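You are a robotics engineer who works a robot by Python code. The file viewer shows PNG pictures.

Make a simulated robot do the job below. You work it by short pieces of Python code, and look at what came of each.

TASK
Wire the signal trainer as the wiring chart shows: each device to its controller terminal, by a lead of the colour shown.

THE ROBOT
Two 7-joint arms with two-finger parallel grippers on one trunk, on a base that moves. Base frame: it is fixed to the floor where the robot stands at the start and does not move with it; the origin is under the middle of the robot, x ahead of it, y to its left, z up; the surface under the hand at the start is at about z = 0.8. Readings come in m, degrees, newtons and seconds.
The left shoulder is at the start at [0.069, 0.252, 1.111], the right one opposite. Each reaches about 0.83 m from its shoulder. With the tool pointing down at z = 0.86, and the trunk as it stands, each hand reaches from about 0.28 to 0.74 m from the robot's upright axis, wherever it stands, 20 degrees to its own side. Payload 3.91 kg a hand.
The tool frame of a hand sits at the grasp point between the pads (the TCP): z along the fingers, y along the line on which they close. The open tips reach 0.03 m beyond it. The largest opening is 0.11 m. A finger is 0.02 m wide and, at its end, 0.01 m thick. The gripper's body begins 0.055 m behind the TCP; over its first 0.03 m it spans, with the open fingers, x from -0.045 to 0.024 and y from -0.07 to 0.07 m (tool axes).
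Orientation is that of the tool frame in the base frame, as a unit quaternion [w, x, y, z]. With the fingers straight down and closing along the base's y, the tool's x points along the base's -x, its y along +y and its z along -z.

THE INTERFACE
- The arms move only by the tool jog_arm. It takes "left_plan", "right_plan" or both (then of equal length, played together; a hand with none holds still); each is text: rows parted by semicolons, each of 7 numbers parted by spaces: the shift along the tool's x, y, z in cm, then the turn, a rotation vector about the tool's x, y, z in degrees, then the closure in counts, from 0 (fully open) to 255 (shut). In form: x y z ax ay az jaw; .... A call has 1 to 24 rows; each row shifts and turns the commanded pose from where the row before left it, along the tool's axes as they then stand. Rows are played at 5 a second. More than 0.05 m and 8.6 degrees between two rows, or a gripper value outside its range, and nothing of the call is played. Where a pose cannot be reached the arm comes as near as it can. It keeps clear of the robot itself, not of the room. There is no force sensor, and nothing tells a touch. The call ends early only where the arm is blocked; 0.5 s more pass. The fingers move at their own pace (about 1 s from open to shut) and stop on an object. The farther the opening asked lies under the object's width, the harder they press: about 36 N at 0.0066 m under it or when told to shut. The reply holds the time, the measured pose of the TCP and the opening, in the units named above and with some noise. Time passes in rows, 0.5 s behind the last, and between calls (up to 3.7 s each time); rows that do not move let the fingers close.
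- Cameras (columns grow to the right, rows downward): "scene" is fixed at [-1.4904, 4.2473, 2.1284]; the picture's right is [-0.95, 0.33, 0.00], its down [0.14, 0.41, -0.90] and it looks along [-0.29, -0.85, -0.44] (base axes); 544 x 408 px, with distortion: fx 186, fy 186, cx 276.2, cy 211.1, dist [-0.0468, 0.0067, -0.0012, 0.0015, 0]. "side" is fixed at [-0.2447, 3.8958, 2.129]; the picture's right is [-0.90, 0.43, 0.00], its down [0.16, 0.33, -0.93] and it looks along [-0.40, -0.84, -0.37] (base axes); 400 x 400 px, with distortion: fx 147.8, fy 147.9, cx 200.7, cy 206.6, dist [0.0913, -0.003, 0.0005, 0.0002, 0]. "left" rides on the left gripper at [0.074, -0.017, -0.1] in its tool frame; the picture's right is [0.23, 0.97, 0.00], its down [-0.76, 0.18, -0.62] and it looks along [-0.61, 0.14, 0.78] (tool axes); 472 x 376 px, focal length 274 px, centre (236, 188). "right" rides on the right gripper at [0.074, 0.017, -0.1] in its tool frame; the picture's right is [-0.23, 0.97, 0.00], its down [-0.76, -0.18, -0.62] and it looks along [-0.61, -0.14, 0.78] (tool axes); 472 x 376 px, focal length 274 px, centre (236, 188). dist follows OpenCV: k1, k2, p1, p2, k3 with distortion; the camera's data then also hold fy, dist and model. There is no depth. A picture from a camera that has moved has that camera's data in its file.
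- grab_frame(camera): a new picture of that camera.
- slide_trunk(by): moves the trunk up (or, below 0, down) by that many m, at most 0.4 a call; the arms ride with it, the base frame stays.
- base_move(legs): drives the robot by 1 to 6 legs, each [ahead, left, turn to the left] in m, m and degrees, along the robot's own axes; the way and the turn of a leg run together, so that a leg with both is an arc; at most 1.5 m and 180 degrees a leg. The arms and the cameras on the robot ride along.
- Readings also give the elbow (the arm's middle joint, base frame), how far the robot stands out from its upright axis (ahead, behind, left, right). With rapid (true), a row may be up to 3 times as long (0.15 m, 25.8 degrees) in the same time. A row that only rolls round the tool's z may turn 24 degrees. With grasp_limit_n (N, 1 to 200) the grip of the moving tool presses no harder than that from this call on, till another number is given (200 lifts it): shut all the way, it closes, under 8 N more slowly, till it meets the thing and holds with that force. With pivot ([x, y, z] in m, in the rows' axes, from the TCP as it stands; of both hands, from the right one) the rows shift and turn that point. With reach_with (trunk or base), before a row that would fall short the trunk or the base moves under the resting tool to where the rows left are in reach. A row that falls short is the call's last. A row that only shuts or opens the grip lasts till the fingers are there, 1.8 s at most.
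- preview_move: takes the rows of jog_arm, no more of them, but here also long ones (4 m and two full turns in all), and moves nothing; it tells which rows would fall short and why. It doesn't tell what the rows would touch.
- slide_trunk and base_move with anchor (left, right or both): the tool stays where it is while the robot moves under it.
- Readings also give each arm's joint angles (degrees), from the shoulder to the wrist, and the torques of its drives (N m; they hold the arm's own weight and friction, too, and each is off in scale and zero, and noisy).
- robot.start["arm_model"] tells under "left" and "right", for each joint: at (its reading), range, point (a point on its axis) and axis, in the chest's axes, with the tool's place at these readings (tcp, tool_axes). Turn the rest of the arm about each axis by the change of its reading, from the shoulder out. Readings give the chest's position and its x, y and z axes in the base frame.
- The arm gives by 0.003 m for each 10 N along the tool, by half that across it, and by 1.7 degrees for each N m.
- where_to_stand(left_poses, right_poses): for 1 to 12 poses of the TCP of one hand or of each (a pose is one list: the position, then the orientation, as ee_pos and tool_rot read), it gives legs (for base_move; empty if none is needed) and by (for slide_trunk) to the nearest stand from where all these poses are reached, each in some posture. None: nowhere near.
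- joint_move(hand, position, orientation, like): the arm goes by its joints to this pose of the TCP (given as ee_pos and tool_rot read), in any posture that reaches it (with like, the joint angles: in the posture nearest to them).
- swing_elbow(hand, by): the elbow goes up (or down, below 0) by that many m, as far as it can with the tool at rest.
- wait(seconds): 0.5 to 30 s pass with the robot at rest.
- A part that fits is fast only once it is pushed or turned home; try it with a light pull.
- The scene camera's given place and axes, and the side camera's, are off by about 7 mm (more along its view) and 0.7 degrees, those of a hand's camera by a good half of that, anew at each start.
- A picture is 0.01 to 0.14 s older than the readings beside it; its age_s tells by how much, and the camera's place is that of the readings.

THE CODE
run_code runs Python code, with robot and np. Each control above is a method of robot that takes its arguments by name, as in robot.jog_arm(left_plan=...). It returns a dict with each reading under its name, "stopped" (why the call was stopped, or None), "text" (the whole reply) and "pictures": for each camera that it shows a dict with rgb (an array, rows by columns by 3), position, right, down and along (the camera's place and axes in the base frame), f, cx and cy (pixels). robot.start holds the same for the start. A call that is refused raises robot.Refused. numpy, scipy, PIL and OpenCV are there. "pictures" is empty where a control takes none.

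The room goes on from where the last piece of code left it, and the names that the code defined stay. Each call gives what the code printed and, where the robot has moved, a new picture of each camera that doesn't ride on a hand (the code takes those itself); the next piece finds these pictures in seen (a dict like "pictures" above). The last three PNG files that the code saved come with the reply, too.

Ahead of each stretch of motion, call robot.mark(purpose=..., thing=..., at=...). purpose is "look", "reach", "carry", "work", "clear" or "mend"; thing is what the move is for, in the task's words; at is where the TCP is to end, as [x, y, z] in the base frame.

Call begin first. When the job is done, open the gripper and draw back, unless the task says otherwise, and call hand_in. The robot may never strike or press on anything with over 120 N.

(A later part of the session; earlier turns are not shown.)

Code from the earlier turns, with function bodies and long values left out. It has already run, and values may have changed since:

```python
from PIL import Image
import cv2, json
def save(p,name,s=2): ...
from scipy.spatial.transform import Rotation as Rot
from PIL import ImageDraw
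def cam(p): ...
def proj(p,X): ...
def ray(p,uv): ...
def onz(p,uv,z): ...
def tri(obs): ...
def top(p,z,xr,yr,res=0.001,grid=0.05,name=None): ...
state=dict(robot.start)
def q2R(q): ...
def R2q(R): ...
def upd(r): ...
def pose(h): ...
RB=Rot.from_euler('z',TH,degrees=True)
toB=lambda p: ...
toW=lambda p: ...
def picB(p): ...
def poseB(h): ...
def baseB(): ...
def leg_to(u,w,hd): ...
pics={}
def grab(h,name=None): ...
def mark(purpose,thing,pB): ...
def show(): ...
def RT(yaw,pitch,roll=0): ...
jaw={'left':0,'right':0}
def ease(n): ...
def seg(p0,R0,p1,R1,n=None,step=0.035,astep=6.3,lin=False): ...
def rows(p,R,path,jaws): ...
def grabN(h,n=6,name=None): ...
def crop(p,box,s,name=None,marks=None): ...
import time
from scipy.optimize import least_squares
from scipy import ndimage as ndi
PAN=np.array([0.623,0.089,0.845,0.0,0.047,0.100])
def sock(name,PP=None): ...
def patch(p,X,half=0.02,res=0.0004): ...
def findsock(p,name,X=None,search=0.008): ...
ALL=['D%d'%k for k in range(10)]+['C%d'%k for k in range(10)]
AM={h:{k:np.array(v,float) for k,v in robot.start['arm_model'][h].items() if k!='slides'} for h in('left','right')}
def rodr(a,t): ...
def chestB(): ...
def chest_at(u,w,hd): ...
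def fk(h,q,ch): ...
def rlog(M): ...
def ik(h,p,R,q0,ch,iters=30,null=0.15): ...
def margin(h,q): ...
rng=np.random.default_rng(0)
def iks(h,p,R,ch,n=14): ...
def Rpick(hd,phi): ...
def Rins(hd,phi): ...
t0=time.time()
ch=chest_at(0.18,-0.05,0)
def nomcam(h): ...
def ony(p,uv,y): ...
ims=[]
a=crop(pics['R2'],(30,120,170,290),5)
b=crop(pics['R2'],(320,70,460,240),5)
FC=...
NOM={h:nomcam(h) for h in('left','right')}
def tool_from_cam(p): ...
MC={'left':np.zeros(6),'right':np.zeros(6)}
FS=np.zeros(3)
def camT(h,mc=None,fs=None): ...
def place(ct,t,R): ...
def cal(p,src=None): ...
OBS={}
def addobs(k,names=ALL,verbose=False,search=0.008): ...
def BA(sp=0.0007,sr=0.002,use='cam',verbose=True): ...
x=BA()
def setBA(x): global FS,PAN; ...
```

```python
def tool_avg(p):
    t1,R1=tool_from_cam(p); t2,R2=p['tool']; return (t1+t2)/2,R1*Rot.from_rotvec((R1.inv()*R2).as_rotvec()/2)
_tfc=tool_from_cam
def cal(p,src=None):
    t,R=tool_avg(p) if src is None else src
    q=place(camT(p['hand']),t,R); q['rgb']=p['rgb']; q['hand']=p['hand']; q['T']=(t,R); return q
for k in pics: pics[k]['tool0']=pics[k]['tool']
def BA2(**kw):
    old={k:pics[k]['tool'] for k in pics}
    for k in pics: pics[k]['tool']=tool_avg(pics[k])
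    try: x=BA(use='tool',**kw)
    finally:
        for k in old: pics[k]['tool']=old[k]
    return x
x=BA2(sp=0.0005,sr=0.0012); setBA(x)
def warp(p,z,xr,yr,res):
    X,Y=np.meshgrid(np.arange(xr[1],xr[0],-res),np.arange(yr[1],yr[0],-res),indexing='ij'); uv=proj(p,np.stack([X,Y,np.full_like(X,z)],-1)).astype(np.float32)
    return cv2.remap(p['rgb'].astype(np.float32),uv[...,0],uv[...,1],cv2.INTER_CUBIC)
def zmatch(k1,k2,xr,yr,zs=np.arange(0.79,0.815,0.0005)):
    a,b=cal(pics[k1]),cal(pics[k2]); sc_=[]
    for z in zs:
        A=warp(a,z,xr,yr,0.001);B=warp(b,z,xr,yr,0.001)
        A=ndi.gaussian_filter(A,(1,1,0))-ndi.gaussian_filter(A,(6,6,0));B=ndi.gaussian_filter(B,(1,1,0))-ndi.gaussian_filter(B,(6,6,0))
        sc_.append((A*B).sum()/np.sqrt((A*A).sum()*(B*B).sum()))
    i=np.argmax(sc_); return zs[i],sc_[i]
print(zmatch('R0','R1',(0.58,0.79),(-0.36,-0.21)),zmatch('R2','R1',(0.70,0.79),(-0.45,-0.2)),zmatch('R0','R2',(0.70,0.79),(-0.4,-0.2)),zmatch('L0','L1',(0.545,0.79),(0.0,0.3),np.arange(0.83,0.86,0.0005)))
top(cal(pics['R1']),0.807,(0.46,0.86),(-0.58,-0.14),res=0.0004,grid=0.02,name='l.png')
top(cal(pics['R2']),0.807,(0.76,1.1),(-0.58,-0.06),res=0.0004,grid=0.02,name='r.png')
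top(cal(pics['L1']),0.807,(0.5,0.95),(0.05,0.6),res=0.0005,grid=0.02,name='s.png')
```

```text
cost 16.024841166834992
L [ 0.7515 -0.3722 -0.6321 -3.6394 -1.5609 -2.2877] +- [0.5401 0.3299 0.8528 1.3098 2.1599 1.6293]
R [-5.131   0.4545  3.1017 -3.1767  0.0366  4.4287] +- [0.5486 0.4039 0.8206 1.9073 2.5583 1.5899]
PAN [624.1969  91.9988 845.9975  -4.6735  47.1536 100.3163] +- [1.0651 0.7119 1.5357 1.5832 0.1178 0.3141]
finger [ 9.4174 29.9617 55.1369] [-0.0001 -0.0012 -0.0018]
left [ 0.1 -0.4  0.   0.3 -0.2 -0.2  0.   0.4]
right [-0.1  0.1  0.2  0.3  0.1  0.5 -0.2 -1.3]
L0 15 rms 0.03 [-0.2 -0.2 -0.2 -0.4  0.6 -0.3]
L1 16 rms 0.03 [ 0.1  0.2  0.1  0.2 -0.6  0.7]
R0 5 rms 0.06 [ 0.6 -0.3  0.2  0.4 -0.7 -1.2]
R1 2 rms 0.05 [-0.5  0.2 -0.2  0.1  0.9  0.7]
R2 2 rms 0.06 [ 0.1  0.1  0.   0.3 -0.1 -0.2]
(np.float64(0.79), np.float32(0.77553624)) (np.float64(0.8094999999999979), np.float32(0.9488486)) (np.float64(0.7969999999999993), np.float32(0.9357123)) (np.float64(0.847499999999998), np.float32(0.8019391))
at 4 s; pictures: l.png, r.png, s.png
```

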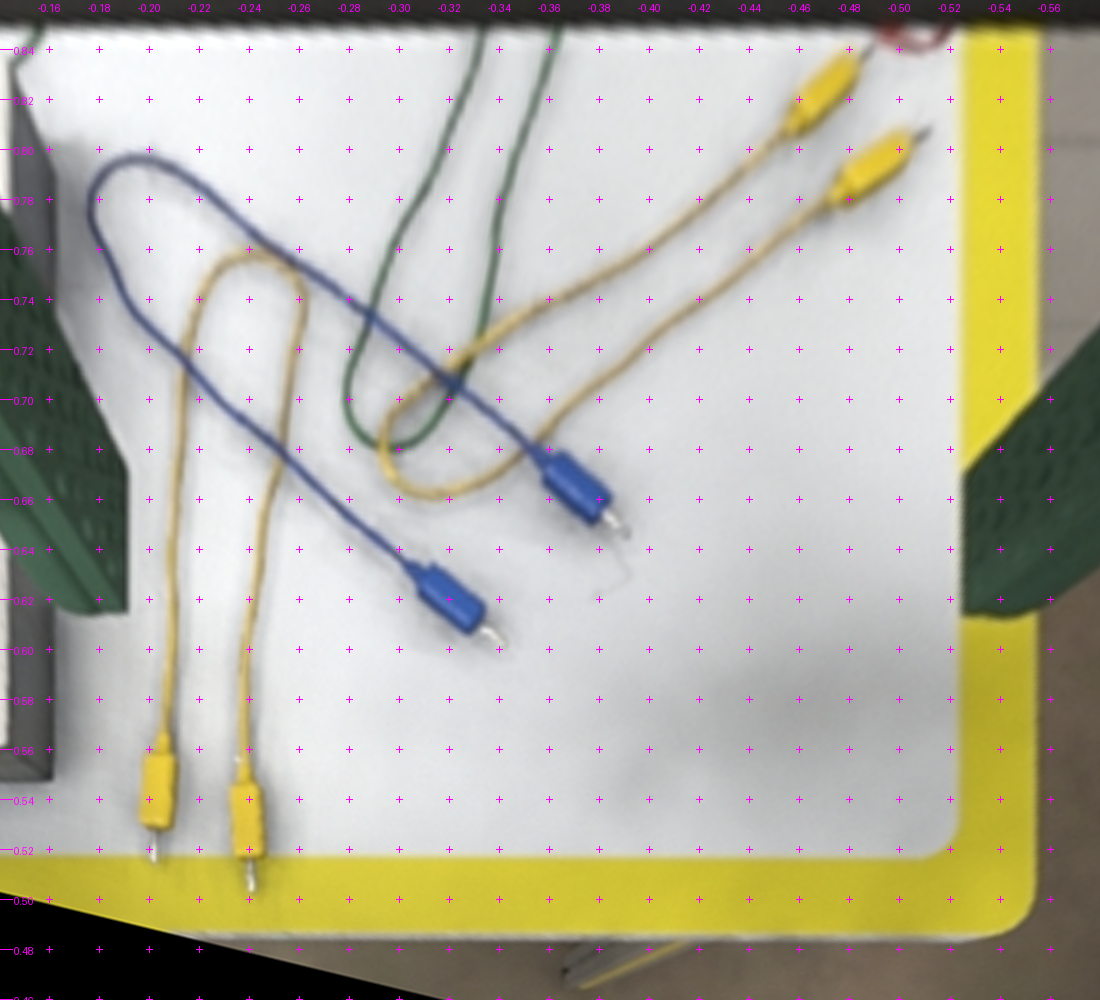

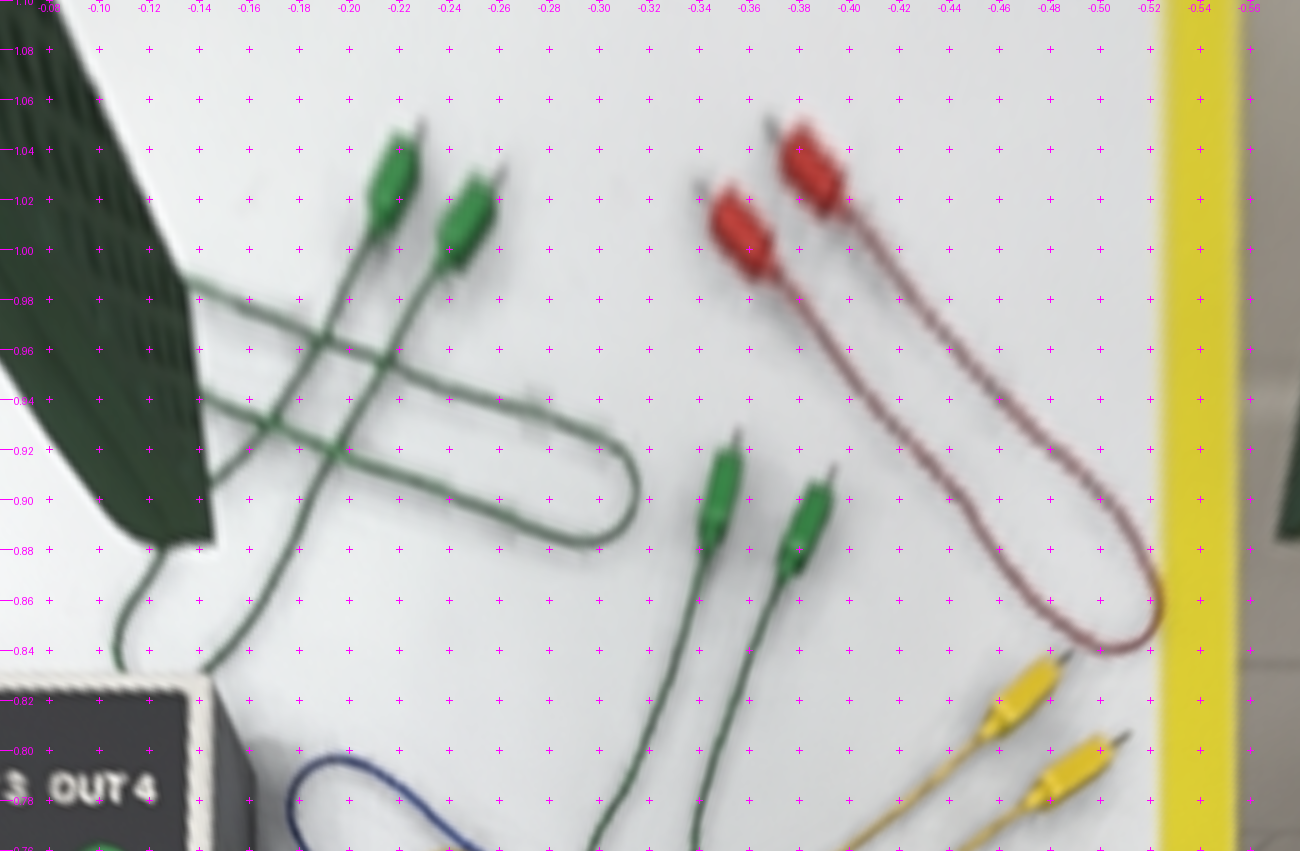

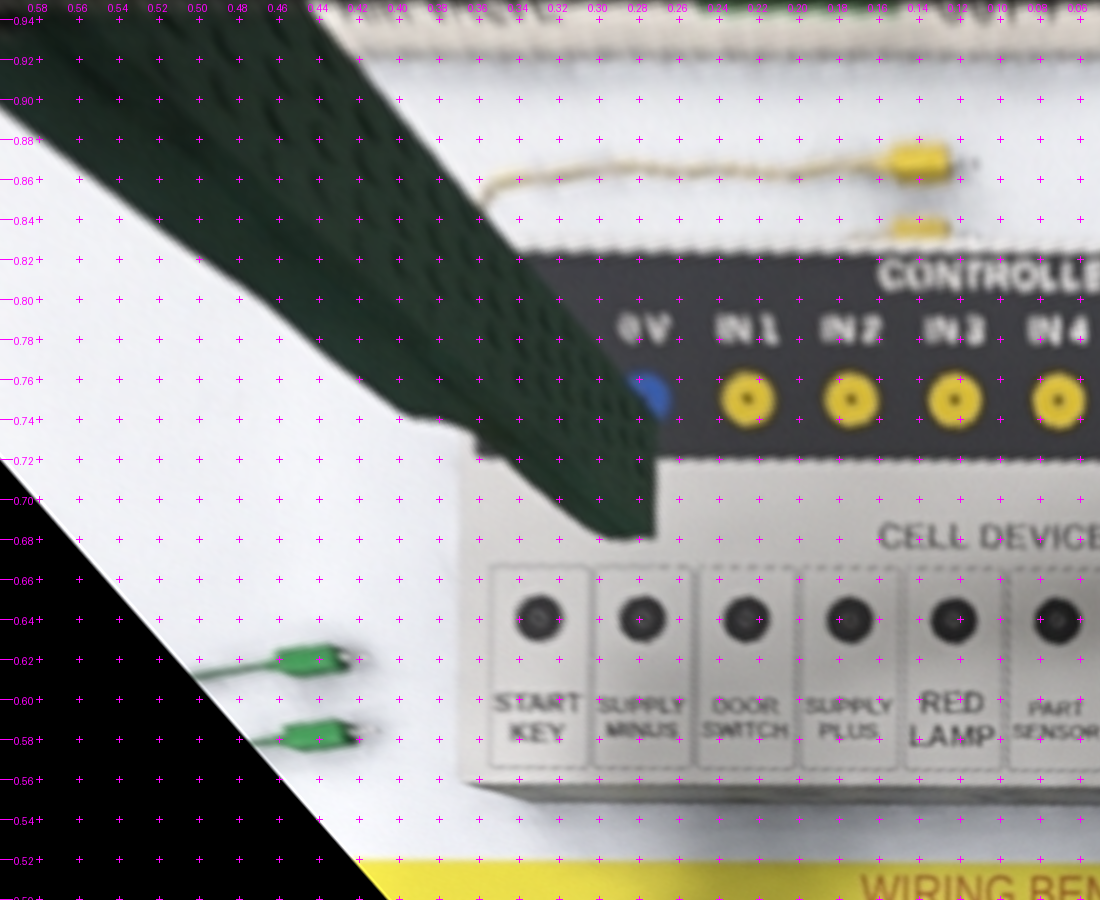

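```python
ZT=0.801; ZP=ZT+0.0065
FW=0.0095
def gripgeo(phi,clear=0.0012,gap=0.006):
    # body centre of the plug in the tool frame, and its axis; lower finger corner 'clear' over the bench, front corner 'gap' behind the plug's face
    f=np.radians(phi); a=np.array([np.sin(f),0,np.cos(f)]); n=np.array([np.cos(f),0,-np.sin(f)])
    nn=np.array([-FW,0,0.03])@n-clear+0.0065; aa=np.array([FW,0,0.03])@a+gap-0.015
    return aa*a+nn*n,a
def pickpose(c,hd,phi,**k):
    R=Rpick(hd,phi); b,a=gripgeo(phi,**k); return np.array(c,float)-R.apply(b),R
print(gripgeo(35),pickpose([0.62,-0.32,ZP],-128,35)[0])
def best(h,p,R,ch,sgn=1):
    o=None
    for q0 in ([90,30,-70,90,-100,60,0],[115,30,-110,90,-60,80,-100],[100,40,-90,80,-140,60,90]):
        q0=np.array(q0,float)
        if sgn<0: q0[4]+=180;q0[5]*=-1;q0[6]=(q0[6]+360)%360-180
        q,e,P=ik(h,p,R,q0,ch,30,0.3)
        if e<0.002 and q[5]*sgn>0 and P[3][2]>0.93 and (o is None or margin(h,q)>o[0]): o=(min(margin(h,q),q[3]-15),q,P)
    return o
def scan(h,p,R,us,ws,hs,sgn=1):
    print('      w:',' '.join('%5.2f'%w for w in ws))
    for hd in hs:
        for u in us:
            print('%4d %.2f'%(hd,u),' '.join('%5s'%('-' if o is None else int(o[0])) for o in (best(h,p,R,chest_at(u,w,hd),sgn) for w in ws)))
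p,R=pickpose([0.62,-0.32,ZP],-128,35)
print('B left'); scan('left',p,R,[0.11,0.2],[-0.5,-0.4,-0.3,-0.2,-0.1,0.0],[0,-20,-40])
p,R=pickpose([0.664,-0.371,ZP],-128,35)
print('Bb left'); scan('left',p,R,[0.11,0.2],[-0.5,-0.4,-0.3,-0.2,-0.1,0.0],[0,-20,-40])
ws=[-0.3,-0.2,-0.1,0,0.1,0.2,0.3]
for nm,s in(('C1',[0.70,0.257,0.88]),('D1',[0.60,0.257,0.88])):
    print(nm,'left'); scan('left',np.array(s),Rins(0,35),[0.11,0.2],ws,[0,-20])
print('on panel'); p,R=pickpose([0.675,-0.03,0.853],-90,35); scan('left',p,R,[0.11,0.2],ws,[0,-20])
```

```text
(array([-0.0041,  0.    ,  0.0285]), array([0.5736, 0.    , 0.8192])) [ 0.6329 -0.3034  0.8272]
B left
      w: -0.50 -0.40 -0.30 -0.20 -0.10  0.00
   0 0.11    26    33    37    20     -     -
   0 0.20    37    45    49    33    15     -
 -20 0.11    36    44    50    54    41    13
 -20 0.20    36    33    36    44    47    29
 -40 0.11    42    40    39    43    53    57
 -40 0.20    29    22    21    25    35    51
Bb left
      w: -0.50 -0.40 -0.30 -0.20 -0.10  0.00
   0 0.11    21    24    -4     -     -     -
   0 0.20    36    42    36    19     -     -
 -20 0.11    34    41    46    41     6     -
 -20 0.20    44    43    49    53    35    10
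 -40 0.11    43    49    51    58    56    31
 -40 0.20    33    29    31    38    51    51
C1 left
      w: -0.30 -0.20 -0.10  0.00  0.10  0.20  0.30
   0 0.11     2    27    37    34    34    37    26
   0 0.20    18    27    18    14    17    26    27
 -20 0.11     -    30    22    17    17    23    34
 -20 0.20     -    19     6     -     0     7    20
D1 left
      w: -0.30 -0.20 -0.10  0.00  0.10  0.20  0.30
   0 0.11    19    25    16    12    15    24    27
   0 0.20    11    10     -     -     -     9    22
 -20 0.11     -    17     4     -     -     6    19
 -20 0.20     0     6     -     -     -     -     8
on panel
      w: -0.30 -0.20 -0.10  0.00  0.10  0.20  0.30
   0 0.11    47    58    56    50    35    18     -
   0 0.20    46    38    35    38    41    25     7
 -20 0.11    53    42    38    38    45    49    33
 -20 0.20    34    23    18    19    26    39    36
at 4 s; pictures: none, as the robot has not moved
```

```python
def J(op): return int(round(255*(1-op/0.11)))
def dense(wps,round_=0.35):
    # rounded polyline through poses
    P=[np.array(w[0],float) for w in wps]; Rs=[w[1] for w in wps]
    def lerp(a,b,t): return (a[0]+(b[0]-a[0])*t, a[1]*Rot.from_rotvec((a[1].inv()*b[1]).as_rotvec()*t))
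    W=list(zip(P,Rs)); out=[W[0]]; idx=[0.]; cur=W[0]; ci=0.
    for i in range(1,len(W)):
        if i<len(W)-1:
            r=wps[i][2] if len(wps[i])>2 else round_
            a=lerp(W[i-1],W[i],1-r); b=lerp(W[i],W[i+1],r)
            for t in np.linspace(0,1,13)[1:]: out.append(lerp(cur,a,t)); idx.append(ci+(i-r-ci)*t)
            for t in np.linspace(0,1,13)[1:]: out.append(lerp(lerp(a,W[i],t),lerp(W[i],b,t),t)); idx.append(i-r+2*r*t)
            cur=b; ci=i+r
        else:
            for t in np.linspace(0,1,13)[1:]: out.append(lerp(cur,W[i],t)); idx.append(ci+(i-ci)*t)
    return out,np.array(idx),lerp
def sample(wps,v=0.9,v0=0.3,v1=0.25,acc=0.22,n=None,vs=1.0):
    D,idx,lerp=dense(wps)
    ds=np.array([max(np.linalg.norm(b[0]-a[0])/(0.05*vs),np.degrees((a[1].inv()*b[1]).magnitude())/8.6,1e-9) for a,b in zip(D,D[1:])]); s=np.r_[0,np.cumsum(ds)]; L=s[-1]
    N=1
    while True:
        k=np.arange(N); pr=np.minimum(v,np.minimum(v0+acc*k,v1+acc*(N-1-k)))
        if (pr.sum()>=L and (n is None or N>=n)): break
        N+=1
    ss=np.cumsum(pr)/pr.sum()*L; out=[];ii=[]
    for x in ss:
        j=min(np.searchsorted(s,x,side='left'),len(s)-1); j=max(j,1); t=np.clip((x-s[j-1])/ds[j-1],0,1); out.append(lerp(D[j-1],D[j],t)); ii.append(idx[j-1]+(idx[j]-idx[j-1])*t)
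    return out,np.array(ii)
def handpts(h,op=0.025):
    s=-1 if h=='left' else 1; pts={}
    pts['finger']=[(x,y*(op/2+t),z) for x in(-FW,FW) for y in(-1,1) for z,t in((0.03,0),(0.03,0.004),(0.015,0.011),(-0.02,0.018),(-0.055,0.02))]
    pts['body']=[(x,y,z) for x in(-0.045,-0.01,0.024) for y in np.linspace(-0.07,0.07,8) for z in(-0.055,-0.085)]
    pts['wrist']=[(0.05*np.cos(a),0.05*np.sin(a),z) for a in np.linspace(0,6.28,10) for z in(-0.12,-0.16,-0.2,-0.23)]
    c=NOM[h]; pts['cam']=[c['position']+a*0.021*c['right']+b*0.021*c['down']+d*c['along'] for a in(-1,1) for b in(-1,1) for d in(0.003,-0.023)]
    return {k:np.array(v) for k,v in pts.items()}
DONE={}
def boxd(P,lo,hi):
    d=np.maximum(np.array(lo)-P,P-np.array(hi)); return np.where((d>0).any(1),np.linalg.norm(np.maximum(d,0),axis=1),d.max(1))
def clearance(P,skip=()):
    o={'bench':boxd(P,[0.485,-0.56,0.7],[1.16,1.6,ZT]).min(),'panel':boxd(P,[0.548,-0.16,0.7],[0.79,0.343,PAN[2]]).min(),'wall':(1.18-P[:,0]).min()}
    e=np.array([0.2,0,0.245]); e/=np.linalg.norm(e); nn=np.array([-e[2],0,e[0]]); Q=P-np.array([0.925,0,ZT]); Q=np.stack([Q@e,Q[:,1],Q@nn],1)
    o['chart']=boxd(Q,[0,0.015,-0.15],[0.33,0.45,0]).min()
    ds=[boxd(P,sock(s)-[0.007,0.007,0],sock(s)+[0.007,0.007,0.042]).min() for s in DONE if s not in skip]
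    if ds: o['plugs']=min(ds)
    return o
def checkpath(h,path,op=0.025,skip=(),lim=0.03):
    H=handpts(h,op); res={}
    for i,(p,R) in enumerate(path):
        for k,v in H.items():
            for o,d in clearance(p+R.apply(v),skip).items():
                if d<res.get((k,o),(lim,0))[0]: res[(k,o)]=(d,i)
    return ', '.join('%s-%s %.0fmm@%d'%(k[0],k[1],v[0]*1000,v[1]) for k,v in res.items())
def simpath(h,path,ch=None,q=None):
    ch=chestB() if ch is None else ch; q=np.array(state[h+'_joint angles'] if q is None else q,float); worst=0;mm=999;jump=0;ez=9
    for p,R in path:
        q1,e,P=ik(h,p,R,q,ch,8,0.12); jump=max(jump,abs(q1-q).max()); q=q1; worst=max(worst,e); mm=min(mm,margin(h,q)); ez=min(ez,P[3][2])
    return q,'err %.3f margin %.0f jump %.0f elbowz %.2f q %s'%(worst,mm,jump,ez,q.round().astype(int).tolist())
def meas(h):
    p=grab(h); return tool_avg(p)
def ridden(pose_,b1,b0=None):
    b0=baseB() if b0 is None else b0; Q=Rot.from_euler('z',b1[2]-b0[2],degrees=True)
    return np.array([b1[0],b1[1],0])+Q.apply(pose_[0]-np.array([b0[0],b0[1],0])),Q*pose_[1]
def preview(h,start,path,j=0):
    st=max(1,int(np.ceil(len(path)/24))); pp=path[::-1][::st][::-1]
    return robot.preview_move(**{h+'_plan':'; '.join(rows(*start,pp,j))})['text']
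def play(h,start,path,jaws,**kw):
    rs=rows(*start,path,jaws); n=len(rs); k=int(np.ceil(n/24)); m=int(np.ceil(n/k))
    for i in range(0,n,m):
        r=upd(robot.jog_arm(**{h+'_plan':'; '.join(rs[i:i+m])},**kw))
        if r.get('stopped'): print(r['text']); break
    jaw[h]=jaws if np.isscalar(jaws) else jaws[-1]
    p,R=meas(h); print(h,'rows',n,'end',p.round(4),'off mm',((p-path[-1][0])*1000).round(1),'deg',np.degrees((R*path[-1][1].inv()).as_rotvec()).round(2),'open',state[h+'_opening'],'q',state[h+'_joint angles'],'t',state['t'])
    return r
def back(pose_,d): return pose_[0]-pose_[1].apply([0,0,d]),pose_[1]
b1=[0.11,-0.12,-25]
st=ridden(meas('left'),b1); G=pickpose([0.62,-0.32,ZP],-128,35); PG=back(G,0.06)
path,ii=sample([st,(PG[0]+[0.02,0.025,0.07],PG[1]),PG]); print(len(path),checkpath('left',path)); q,t=simpath('left',path,chest_at(*b1)); print(t)
print(checkpath('left',[G]))
print(preview('left',st,path+[G]))
```

```text
20 body-panel 12mm@19
err 0.000 margin 28 jump 4 elbowz 1.01 q [98, 35, -80, 75, -51, 65, -80]
finger-bench 1mm@0, body-bench 21mm@0, body-panel 25mm@0
every row is in reach
at 4 s; pictures: scene, side
```

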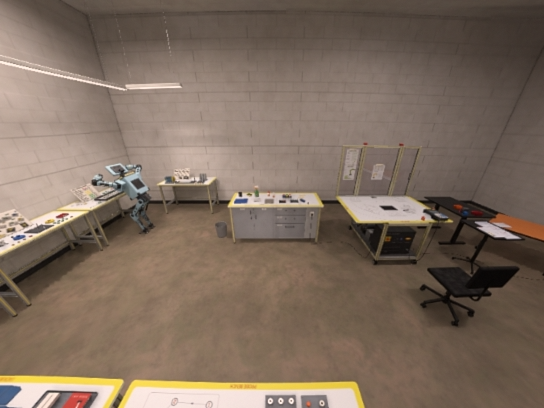

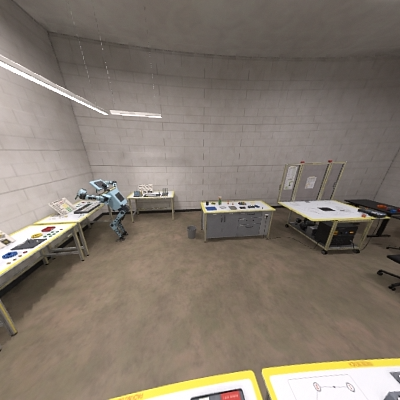

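```python
def gobase(u,w,hd,**kw):
    r=upd(robot.base_move(legs=[leg_to(u,w,hd)],**kw)); print('base',baseB().round(3),'stands',state['stands out'],'t',state['t']); return r
G=pickpose([0.62,-0.32,ZP],-128,40); PG=back(G,0.06); PG=(PG[0]+[0,0,0.005],PG[1])
mark('reach','blue lead, first plug',G[0])
gobase(*b1)
grabN('left',3,'L3');grabN('right',3,'R3')
st=meas('left'); path,ii=sample([st,(PG[0]+[0.01,0.015,0.07],PG[1]),PG]); print(len(path),checkpath('left',path)); pv=preview('left',st,path+[G]); print(pv)
assert pv.startswith('every')
play('left',st,path,list(np.minimum(np.arange(1,len(path)+1)*25,J(0.028))))
a=grabN('left',8,'L4'); Image.fromarray(a['rgb']).resize((1416,1128),Image.BICUBIC).save('l.png')
top(cal(a),ZP,(0.56,0.70),(-0.42,-0.26),res=0.00015,grid=0.01,name='s.png')
```

```text
base [  0.114  -0.118 -24.7  ] stands [0.617, 0.299, 0.488, 0.61] t 6.9
19 body-panel 29mm@18
every row is in reach
left rows 19 end [ 0.6599 -0.2681  0.8722] off mm [-0.8 -0.1 -0.1] deg [ 0.03 -0.13  0.11] open 0.0286 q [100.7, 34.7, -80.7, 77.3, -56.7, 65.4, -74.2] t 11.1
at 11 s; pictures: scene, side, l.png, s.png
```

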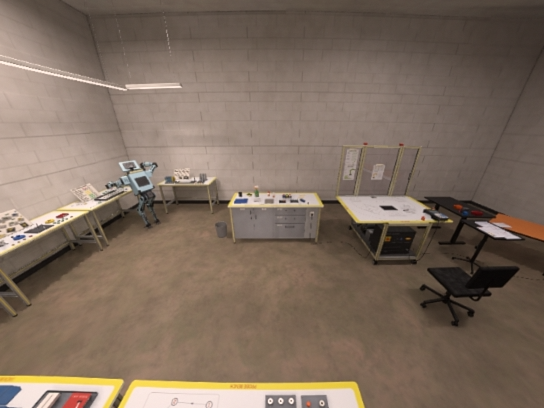

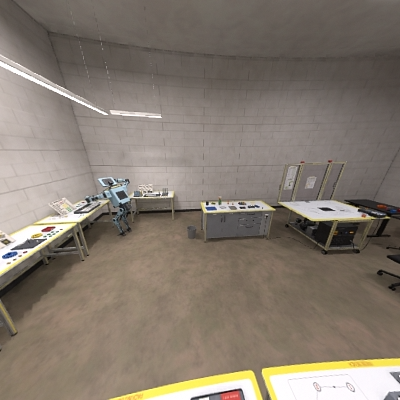

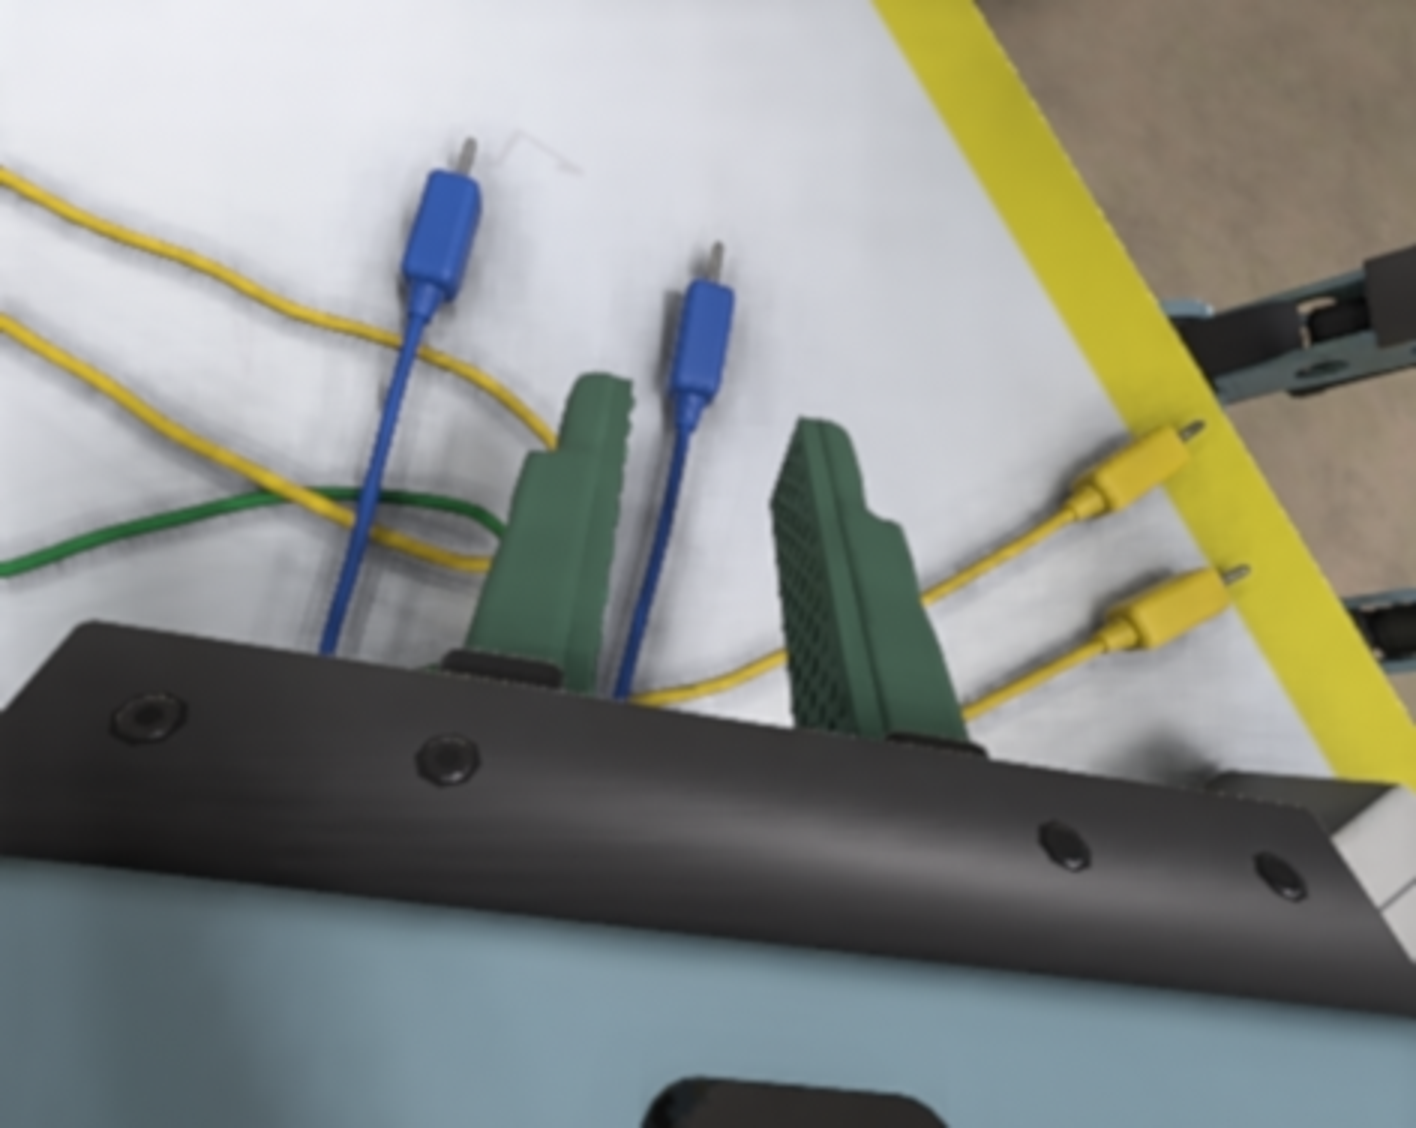

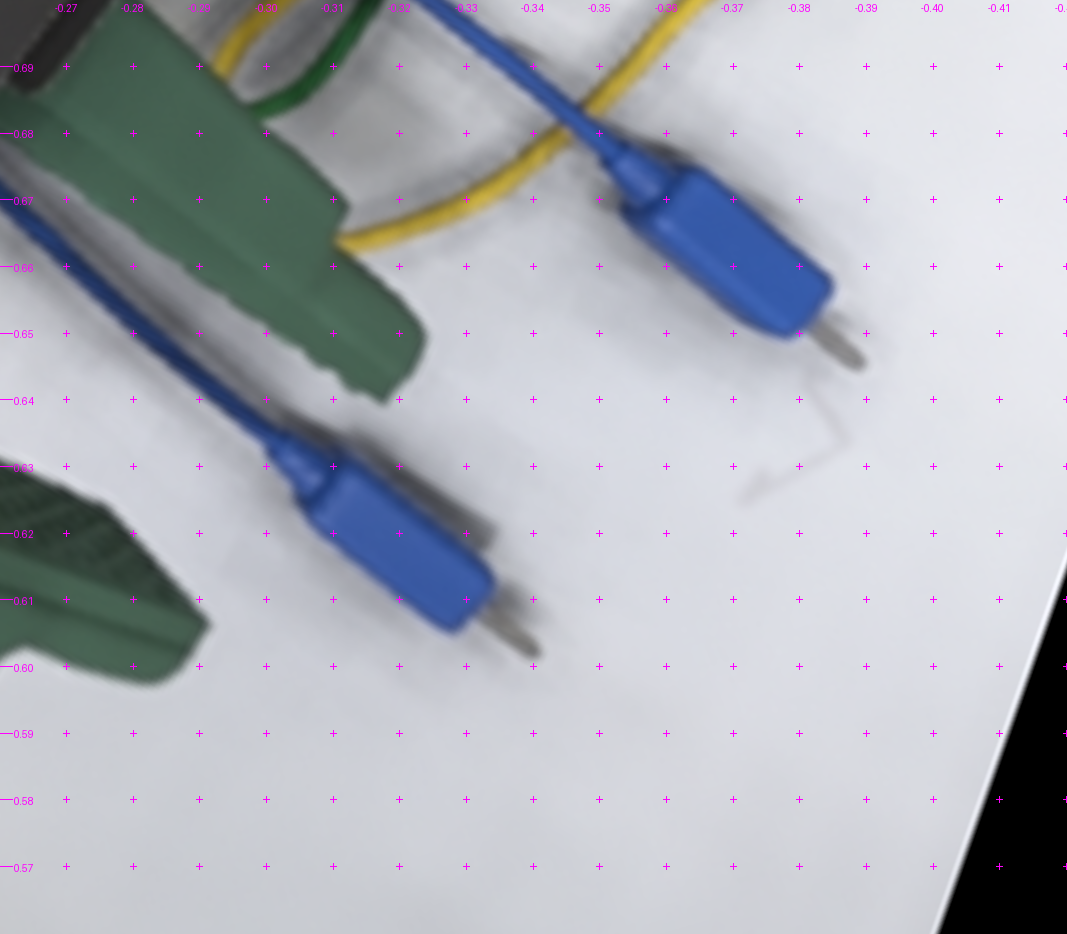

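```python
from scipy.spatial import ConvexHull
DIM=np.array([0.029,0.012,0.0015,0.013,0.0016])  # body length, width, edge radius, pin length, pin radius
_sp=np.array([[np.cos(a)*np.cos(b),np.sin(a)*np.cos(b),np.sin(b)] for a in np.linspace(0,2*np.pi,12,endpoint=False) for b in(-1.05,-0.52,0,0.52,1.05)]+[[0,0,1],[0,0,-1]])
def plugparts(D=None):
    L,W,r,pl,pr=DIM if D is None else D
    box=np.concatenate([np.array([sx*(L/2-r),sy*(W/2-r),sz*(W/2-r)])+r*_sp for sx in(-1,1) for sy in(-1,1) for sz in(-1,1)])
    an=np.linspace(0,2*np.pi,12,endpoint=False); ring=lambda x,q:np.stack([np.full(12,x),q*np.cos(an),q*np.sin(an)],1)
    cone=np.concatenate([ring(-L/2,0.0036),ring(-L/2-0.008,0.0024)]); cab=np.concatenate([ring(-L/2,0.0016),ring(-L/2-0.022,0.0016)])
    pin=np.concatenate([ring(L/2,pr),np.array([L/2+pl-pr,0,0])+pr*_sp])
    return box,cone,cab,pin
def sdpoly(uv,G):
    eq=ConvexHull(uv).equations; return (G@eq[:,:2].T+eq[:,2]).max(1)
def chroma(rgb,col):
    R_,G_,B_=[rgb[...,i].astype(float) for i in range(3)]; S_=R_+G_+B_+60
    return {'blue':B_-R_,'red':R_-G_,'yellow':0.5*(R_+G_)-B_,'green':G_-0.5*(R_+B_)}[col]
from scipy.special import erf
def overlay(p,c,Rm,name=None,s=8,half=45,D=None,extra=None):
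    uv0=proj(p,c); box=(uv0[0]-half,uv0[1]-half,uv0[0]+half,uv0[1]+half); im=crop(p,box,s,marks=extra); d=ImageDraw.Draw(im); x0,y0=int(round(box[0])),int(round(box[1]))
    for i,part in enumerate(plugparts(D)):
        if i==2: continue
        uv=proj(p,c+part@Rm.T); v=uv[ConvexHull(uv).vertices]; v=(v-[x0,y0]+0.5)*s; d.line([tuple(q) for q in np.vstack([v,v[:1]])],fill=(255,0,255))
    if name: im.save(name)
    return im
def silres(p,col,G,val,c,Rm,D=None,sig=1.1):
    box,cone,cab,pin=plugparts(D); sd=np.min([sdpoly(proj(p,c+q@Rm.T),G) for q in(box,cone,cab)],0)
    m=0.5-0.5*erf(sd/sig/1.414); A=np.stack([m,np.ones_like(m)],1); k=np.linalg.lstsq(A,val,rcond=None)[0]
    return (val-A@k)/max(k[0],20)
def region(p,col,c,Rm,pad=4):
    uv=proj(p,c+plugparts()[0]@Rm.T); lo=np.maximum(np.floor(uv.min(0)-pad),0).astype(int); hi=np.minimum(np.ceil(uv.max(0)+pad),[471,375]).astype(int)
    G=np.stack(np.meshgrid(np.arange(lo[0],hi[0]+1),np.arange(lo[1],hi[1]+1)),-1).reshape(-1,2); G=G[sdpoly(uv,G.astype(float))<pad]
    return G.astype(float),chroma(p['rgb'],col)[G[:,1],G[:,0]]
RZ=lambda hd:Rot.from_euler('z',hd,degrees=True).as_matrix()
def fitflat(p,col,c,hd,z=None):
    z=ZP if z is None else z; x=np.array([c[0]*1000,c[1]*1000,hd],float)
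    for pad in(9,4):
        G,val=region(p,col,np.array([x[0]/1000,x[1]/1000,z]),RZ(x[2]),pad)
        s=least_squares(lambda x:silres(p,col,G,val,np.array([x[0]/1000,x[1]/1000,z]),RZ(x[2]),sig=2.5 if pad>5 else 1.1),x,diff_step=None,x_scale=1.0,loss='soft_l1',f_scale=0.2); x=s.x
    return np.array([x[0]/1000,x[1]/1000,z]),x[2],np.sqrt((s.fun**2).mean())
items=[('blue',(0.62,-0.32),-128),('blue',(0.664,-0.371),-128),('yellow',(0.543,-0.204),177),('yellow',(0.531,-0.239),-176)]
views=['L4','R1','R0']
for col,c,hd in items:
    print(col,[ (k,)+tuple(np.round(np.r_[fitflat(cal(pics[k]),col,c,hd)],4)[[0,1,3,4]].tolist()) for k in views])
# joint fit of size and height on the two blue plugs
Ps=[cal(pics[k]) for k in views]; x0=[];regs=[]
for col,c,hd in items[:2]:
    c,hd,_=fitflat(Ps[0],col,c,hd); x0+=[c[0]*1000,c[1]*1000,hd]; regs.append([region(p,col,c,RZ(hd),4) for p in Ps])
def rj(x):
    D=DIM.copy(); D[:3]=x[7:10]/1000; r=[]
    for i in range(2):
        for j,p in enumerate(Ps):
            r.append(silres(p,'blue',*regs[i][j],np.array([x[3*i]+x[10+2*j],x[3*i+1]+x[11+2*j],x[6]])/1000,RZ(x[3*i+2]),D,sig=x[16])*(1 if j==0 else 2))
    return np.concatenate(r+[x[10:16]/np.array([.6,.6,.8,.8,.8,.8])*0.5])
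s=least_squares(rj,np.r_[x0,ZP*1000,DIM[:3]*1000,np.zeros(6),1.1]); print(s.x)
D=DIM.copy(); D[:3]=s.x[7:10]/1000; x=s.x
Image.fromarray(np.hstack([np.array(overlay(Ps[0],np.array([x[3*i]+x[10],x[3*i+1]+x[11],x[6]])/1000,RZ(x[3*i+2]),D=D)) for i in range(2)])).save('s.png')
```

```text
blue [('L4', 0.6195, -0.3184, -129.4315, 0.1135), ('R1', 0.6207, -0.3196, -129.2767, 0.1094), ('R0', 0.6183, -0.3185, -128.5464, 0.1106)]
blue [('L4', 0.663, -0.3684, -130.0209, 0.1484), ('R1', 0.6653, -0.3697, -130.8828, 0.1084), ('R0', 0.6625, -0.3687, -131.1415, 0.1107)]
yellow [('L4', 0.532, -0.202, 174.1015, 0.5017), ('R1', 0.5441, -0.2035, 174.7401, 0.0966), ('R0', 0.5418, -0.2025, 175.032, 0.0922)]
yellow [('L4', 0.5184, -0.2355, -192.7123, 0.5938), ('R1', 0.528, -0.2392, -176.8111, 0.5724), ('R0', 0.5263, -0.2382, -176.7511, 0.5061)]
[ 619.0322 -319.5803 -128.7521  663.2124 -369.8416 -130.4792  806.6965   27.6751   11.4702    3.2361   -0.8192   -0.0276    1.9752   -0.4552   -0.519
    0.5043    1.4697]
at 11 s; pictures: s.png
```

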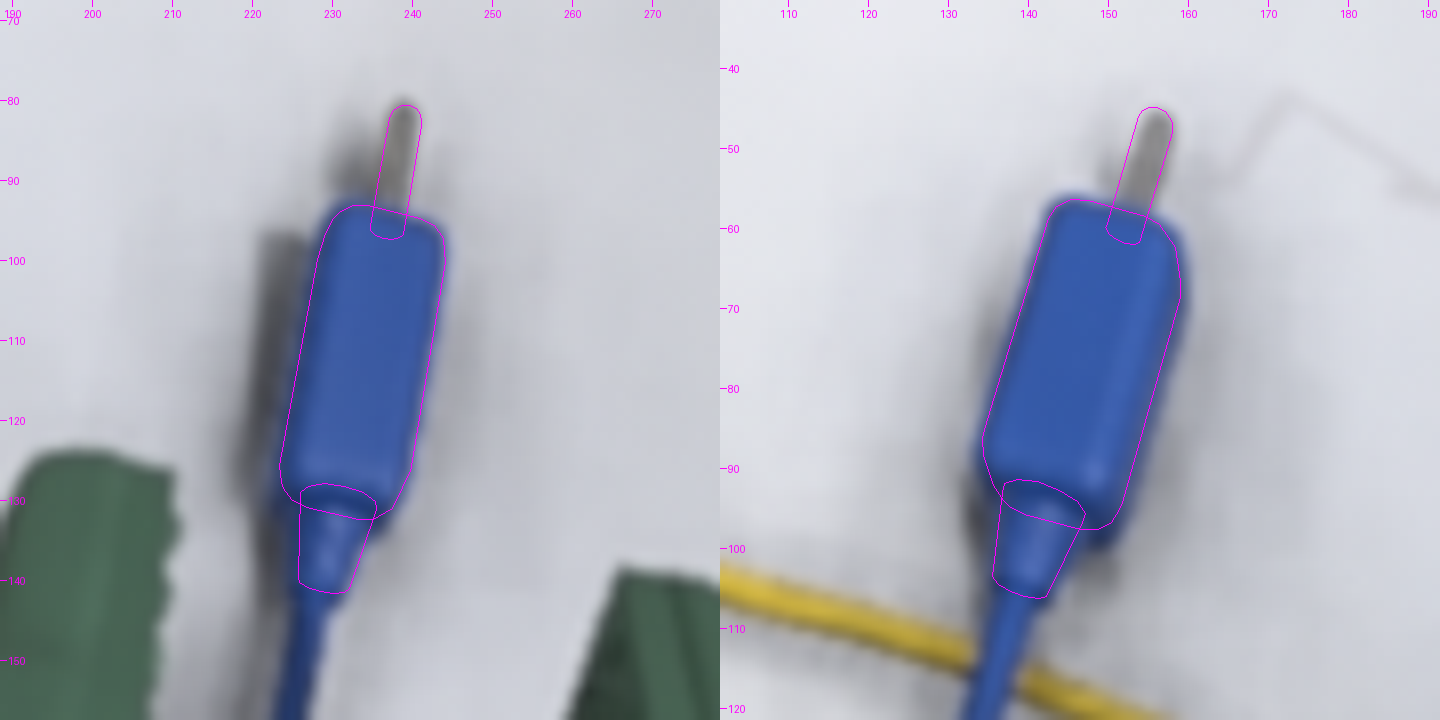

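```python
ZT=0.8007; ZP=0.8067; DIM=np.array([0.028,0.012,0.0018,0.013,0.00155])
def gripgeo(phi,clear=0.0012,gap=0.005):
    f=np.radians(phi); a=np.array([np.sin(f),0,np.cos(f)]); n=np.array([np.cos(f),0,-np.sin(f)])
    nn=np.array([-FW,0,0.03])@n-clear+0.006; aa=np.array([FW,0,0.03])@a+gap-0.014
    return aa*a+nn*n,a
HOLD={}
def grasp(h,c,hd,phi,op=0.028,**k):
    st=meas(h); G=pickpose(c,hd,phi,**k); mid=back(G,0.018); mid=(mid[0]+[0,0,0.003],mid[1])
    path,_=sample([st,mid,G],v=0.35,v0=0.2,v1=0.08,acc=0.1); print(checkpath(h,path,op,lim=0.015))
    play(h,st,path+[G,G],[J(op)]*(len(path)+1)+[255])
    t,R=meas(h); HOLD[h]=dict(phi=phi,c0=R.inv().apply(np.array(c)-t),nom=gripgeo(phi,**k)[0],a=gripgeo(phi)[1]); print('plug in tool',HOLD[h]['c0']*1000,'nominal',HOLD[h]['nom']*1000)
grasp('left',[0.6192,-0.3188,ZP],-129,40)
a=grabN('left',8,'L5')
def toolpic(p):
    q=camT(p['hand']); q['rgb']=p['rgb']; return q
def Rplug(phi,yaw=0):
    f=np.radians(phi); return Rot.from_matrix(np.array([[np.sin(f),0,np.cos(f)],[0,-1,0],[np.cos(f),0,-np.sin(f)]]).T).as_matrix()@RZ(yaw)
print(np.linalg.det(Rplug(40)))
overlay(toolpic(a),HOLD['left']['c0'],Rplug(40),'s.png',s=8,half=60)
```

```text
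finger-bench 1mm@5
left rows 8 end [ 0.633  -0.3018  0.8292] off mm [1.1 1.4 0.8] deg [ 0.05  0.1  -0.2 ] open 0.0116 q [97.9, 29.2, -83.6, 75.0, -58.1, 60.7, -75.5] t 13.1
plug in tool [-3.2118 -0.1048 31.2432] nominal [-3.7577  0.     29.3759]
0.9999999999999998
at 13 s; pictures: scene, side, s.png
```

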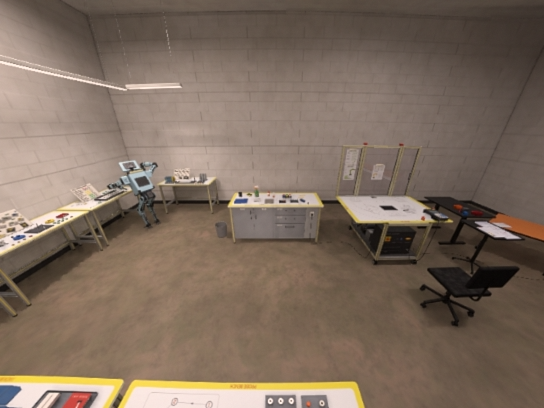

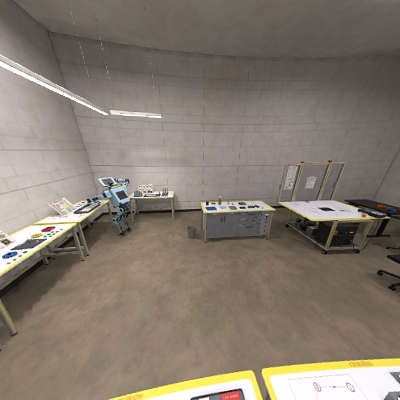

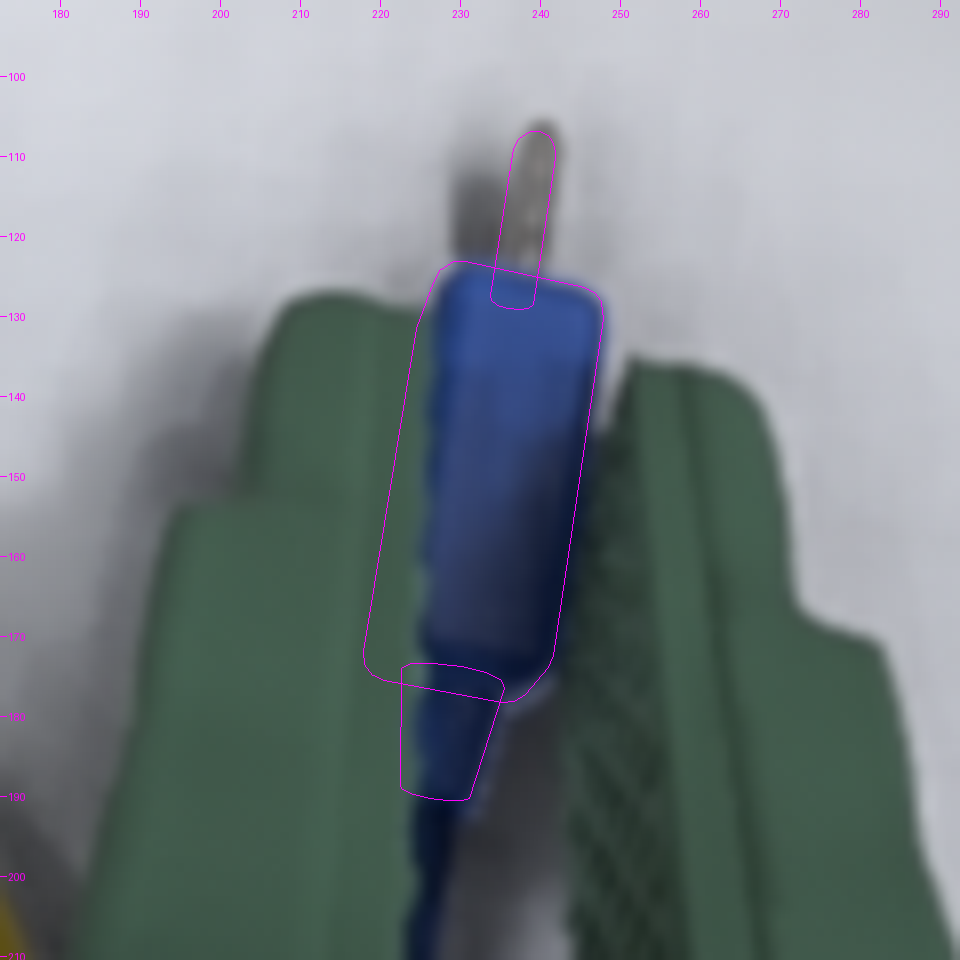

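```python
st=meas('left'); b2=[0.07,-0.06,0]
for yaw,pit in[(-45,35),(-60,40),(-75,30),(-50,50)]:
    TOP=(np.array([0.645,-0.345,1.315]),RT(yaw,pit))
    path,_=sample([st,(st[0]+[0.005,0,0.07],st[1]),(np.array([0.645,-0.335,1.13]),st[1]*Rot.from_rotvec((st[1].inv()*TOP[1]).as_rotvec()*0.7)),TOP],v=0.8)
    q,t=simpath('left',path); print(yaw,pit,len(path),t,checkpath('left',path),preview('left',st,path,255), ridden(TOP,b2)[0])
```

```text
-45 35 22 err 0.000 margin 17 jump 7 elbowz 1.01 q [153, 9, -77, 63, -88, 93, -143] finger-bench 16mm@0 every row is in reach [ 0.647  -0.0442  1.315 ]
-60 40 23 err 0.000 margin 17 jump 7 elbowz 1.01 q [149, 14, -71, 69, -88, 88, -155] finger-bench 17mm@0 every row is in reach [ 0.647  -0.0442  1.315 ]
-75 30 24 err 0.029 margin 0 jump 14 elbowz 1.01 q [140, 6, -49, 56, -98, 106, -172] finger-bench 17mm@0 left hand would fall short: row 23, 24 (row 23: joint 7 at its end (1 is at the shoulder); short by 0.004 m and 1.0 degrees; another posture of the arm reaches the last pose; with reach_with the robot looks for a place from which the rows are in reach) [ 0.647  -0.0442  1.315 ]
-50 50 23 err 0.000 margin 21 jump 6 elbowz 1.01 q [149, 18, -73, 81, -98, 82, -138] finger-bench 17mm@0 every row is in reach [ 0.647  -0.0442  1.315 ]
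at 13 s; pictures: scene, side
```

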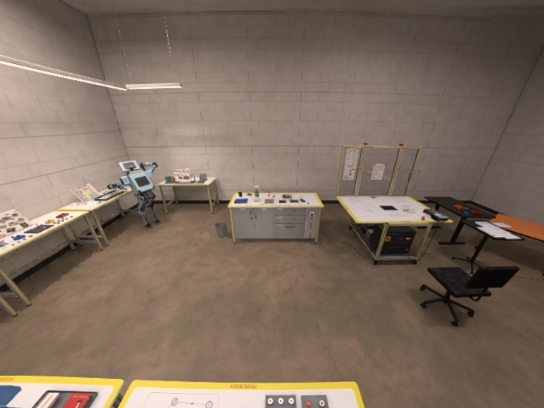

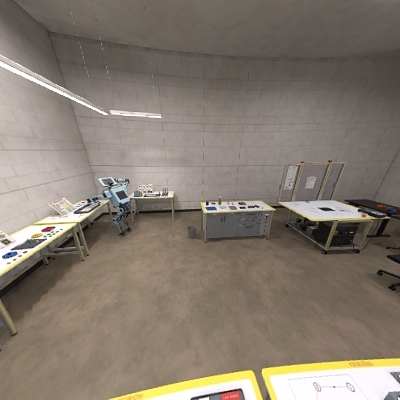

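```python
def play2(stl,pl_,jl,str_,pr_,jr,**kw):
    a=rows(*stl,pl_,jl); b=rows(*str_,pr_,jr); assert len(a)==len(b); n=len(a); k=int(np.ceil(n/24)); m=int(np.ceil(n/k))
    for i in range(0,n,m):
        r=upd(robot.jog_arm(left_plan='; '.join(a[i:i+m]),right_plan='; '.join(b[i:i+m]),**kw))
        if r.get('stopped'): print(r['text']); break
    for h,path,j in(('left',pl_,jl),('right',pr_,jr)):
        jaw[h]=j if np.isscalar(j) else j[-1]
        p,R=meas(h); print(h,'rows',n,'end',p.round(4),'off mm',((p-path[-1][0])*1000).round(1),'deg',np.degrees((R*path[-1][1].inv()).as_rotvec()).round(2),'open',state[h+'_opening'],'q',state[h+'_joint angles'],'t',state['t'])
def big(p,name,s=3): Image.fromarray(p['rgb']).resize((472*s,376*s),Image.BICUBIC).save(name)
TOP=(np.array([0.645,-0.345,1.315]),RT(-45,38))
path,_=sample([st,(st[0]+[0.005,0,0.07],st[1]),(np.array([0.645,-0.335,1.13]),st[1]*Rot.from_rotvec((st[1].inv()*TOP[1]).as_rotvec()*0.7)),TOP],v=0.8,v1=0.12,acc=0.2)
sr=meas('right'); OB=ridden((np.array([0.54,-0.34,1.03]),RT(72,28)),baseB(),b2); pr_,_=sample([sr,OB],n=len(path))
print(len(path),len(pr_),preview('right',sr,pr_),checkpath('right',pr_))
mark('carry','blue lead',TOP[0])
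play2(st,path,255,sr,pr_,0)
a=grabN('left',4,'L6'); b=grabN('right',2,'R6'); big(b,'r.png'); overlay(toolpic(a),HOLD['left']['c0'],Rplug(40),'s.png',s=6,half=60)
```

```text
23 23 every row is in reach 
left rows 23 end [ 0.6452 -0.3439  1.3146] off mm [ 0.2  1.1 -0.4] deg [-0.21  0.26  0.21] open 0.0116 q [153.7, 11.5, -78.5, 67.2, -88.5, 89.6, -140.3] t 18.1
right rows 23 end [ 0.4234 -0.5692  1.0308] off mm [-0.8 -0.2  0.8] deg [ 0.04  0.06 -0.16] open 0.1098 q [-10.1, 116.7, 42.7, 114.0, 125.7, -59.1, -37.1] t 18.1
at 22 s; pictures: scene, side, r.png, s.png
```

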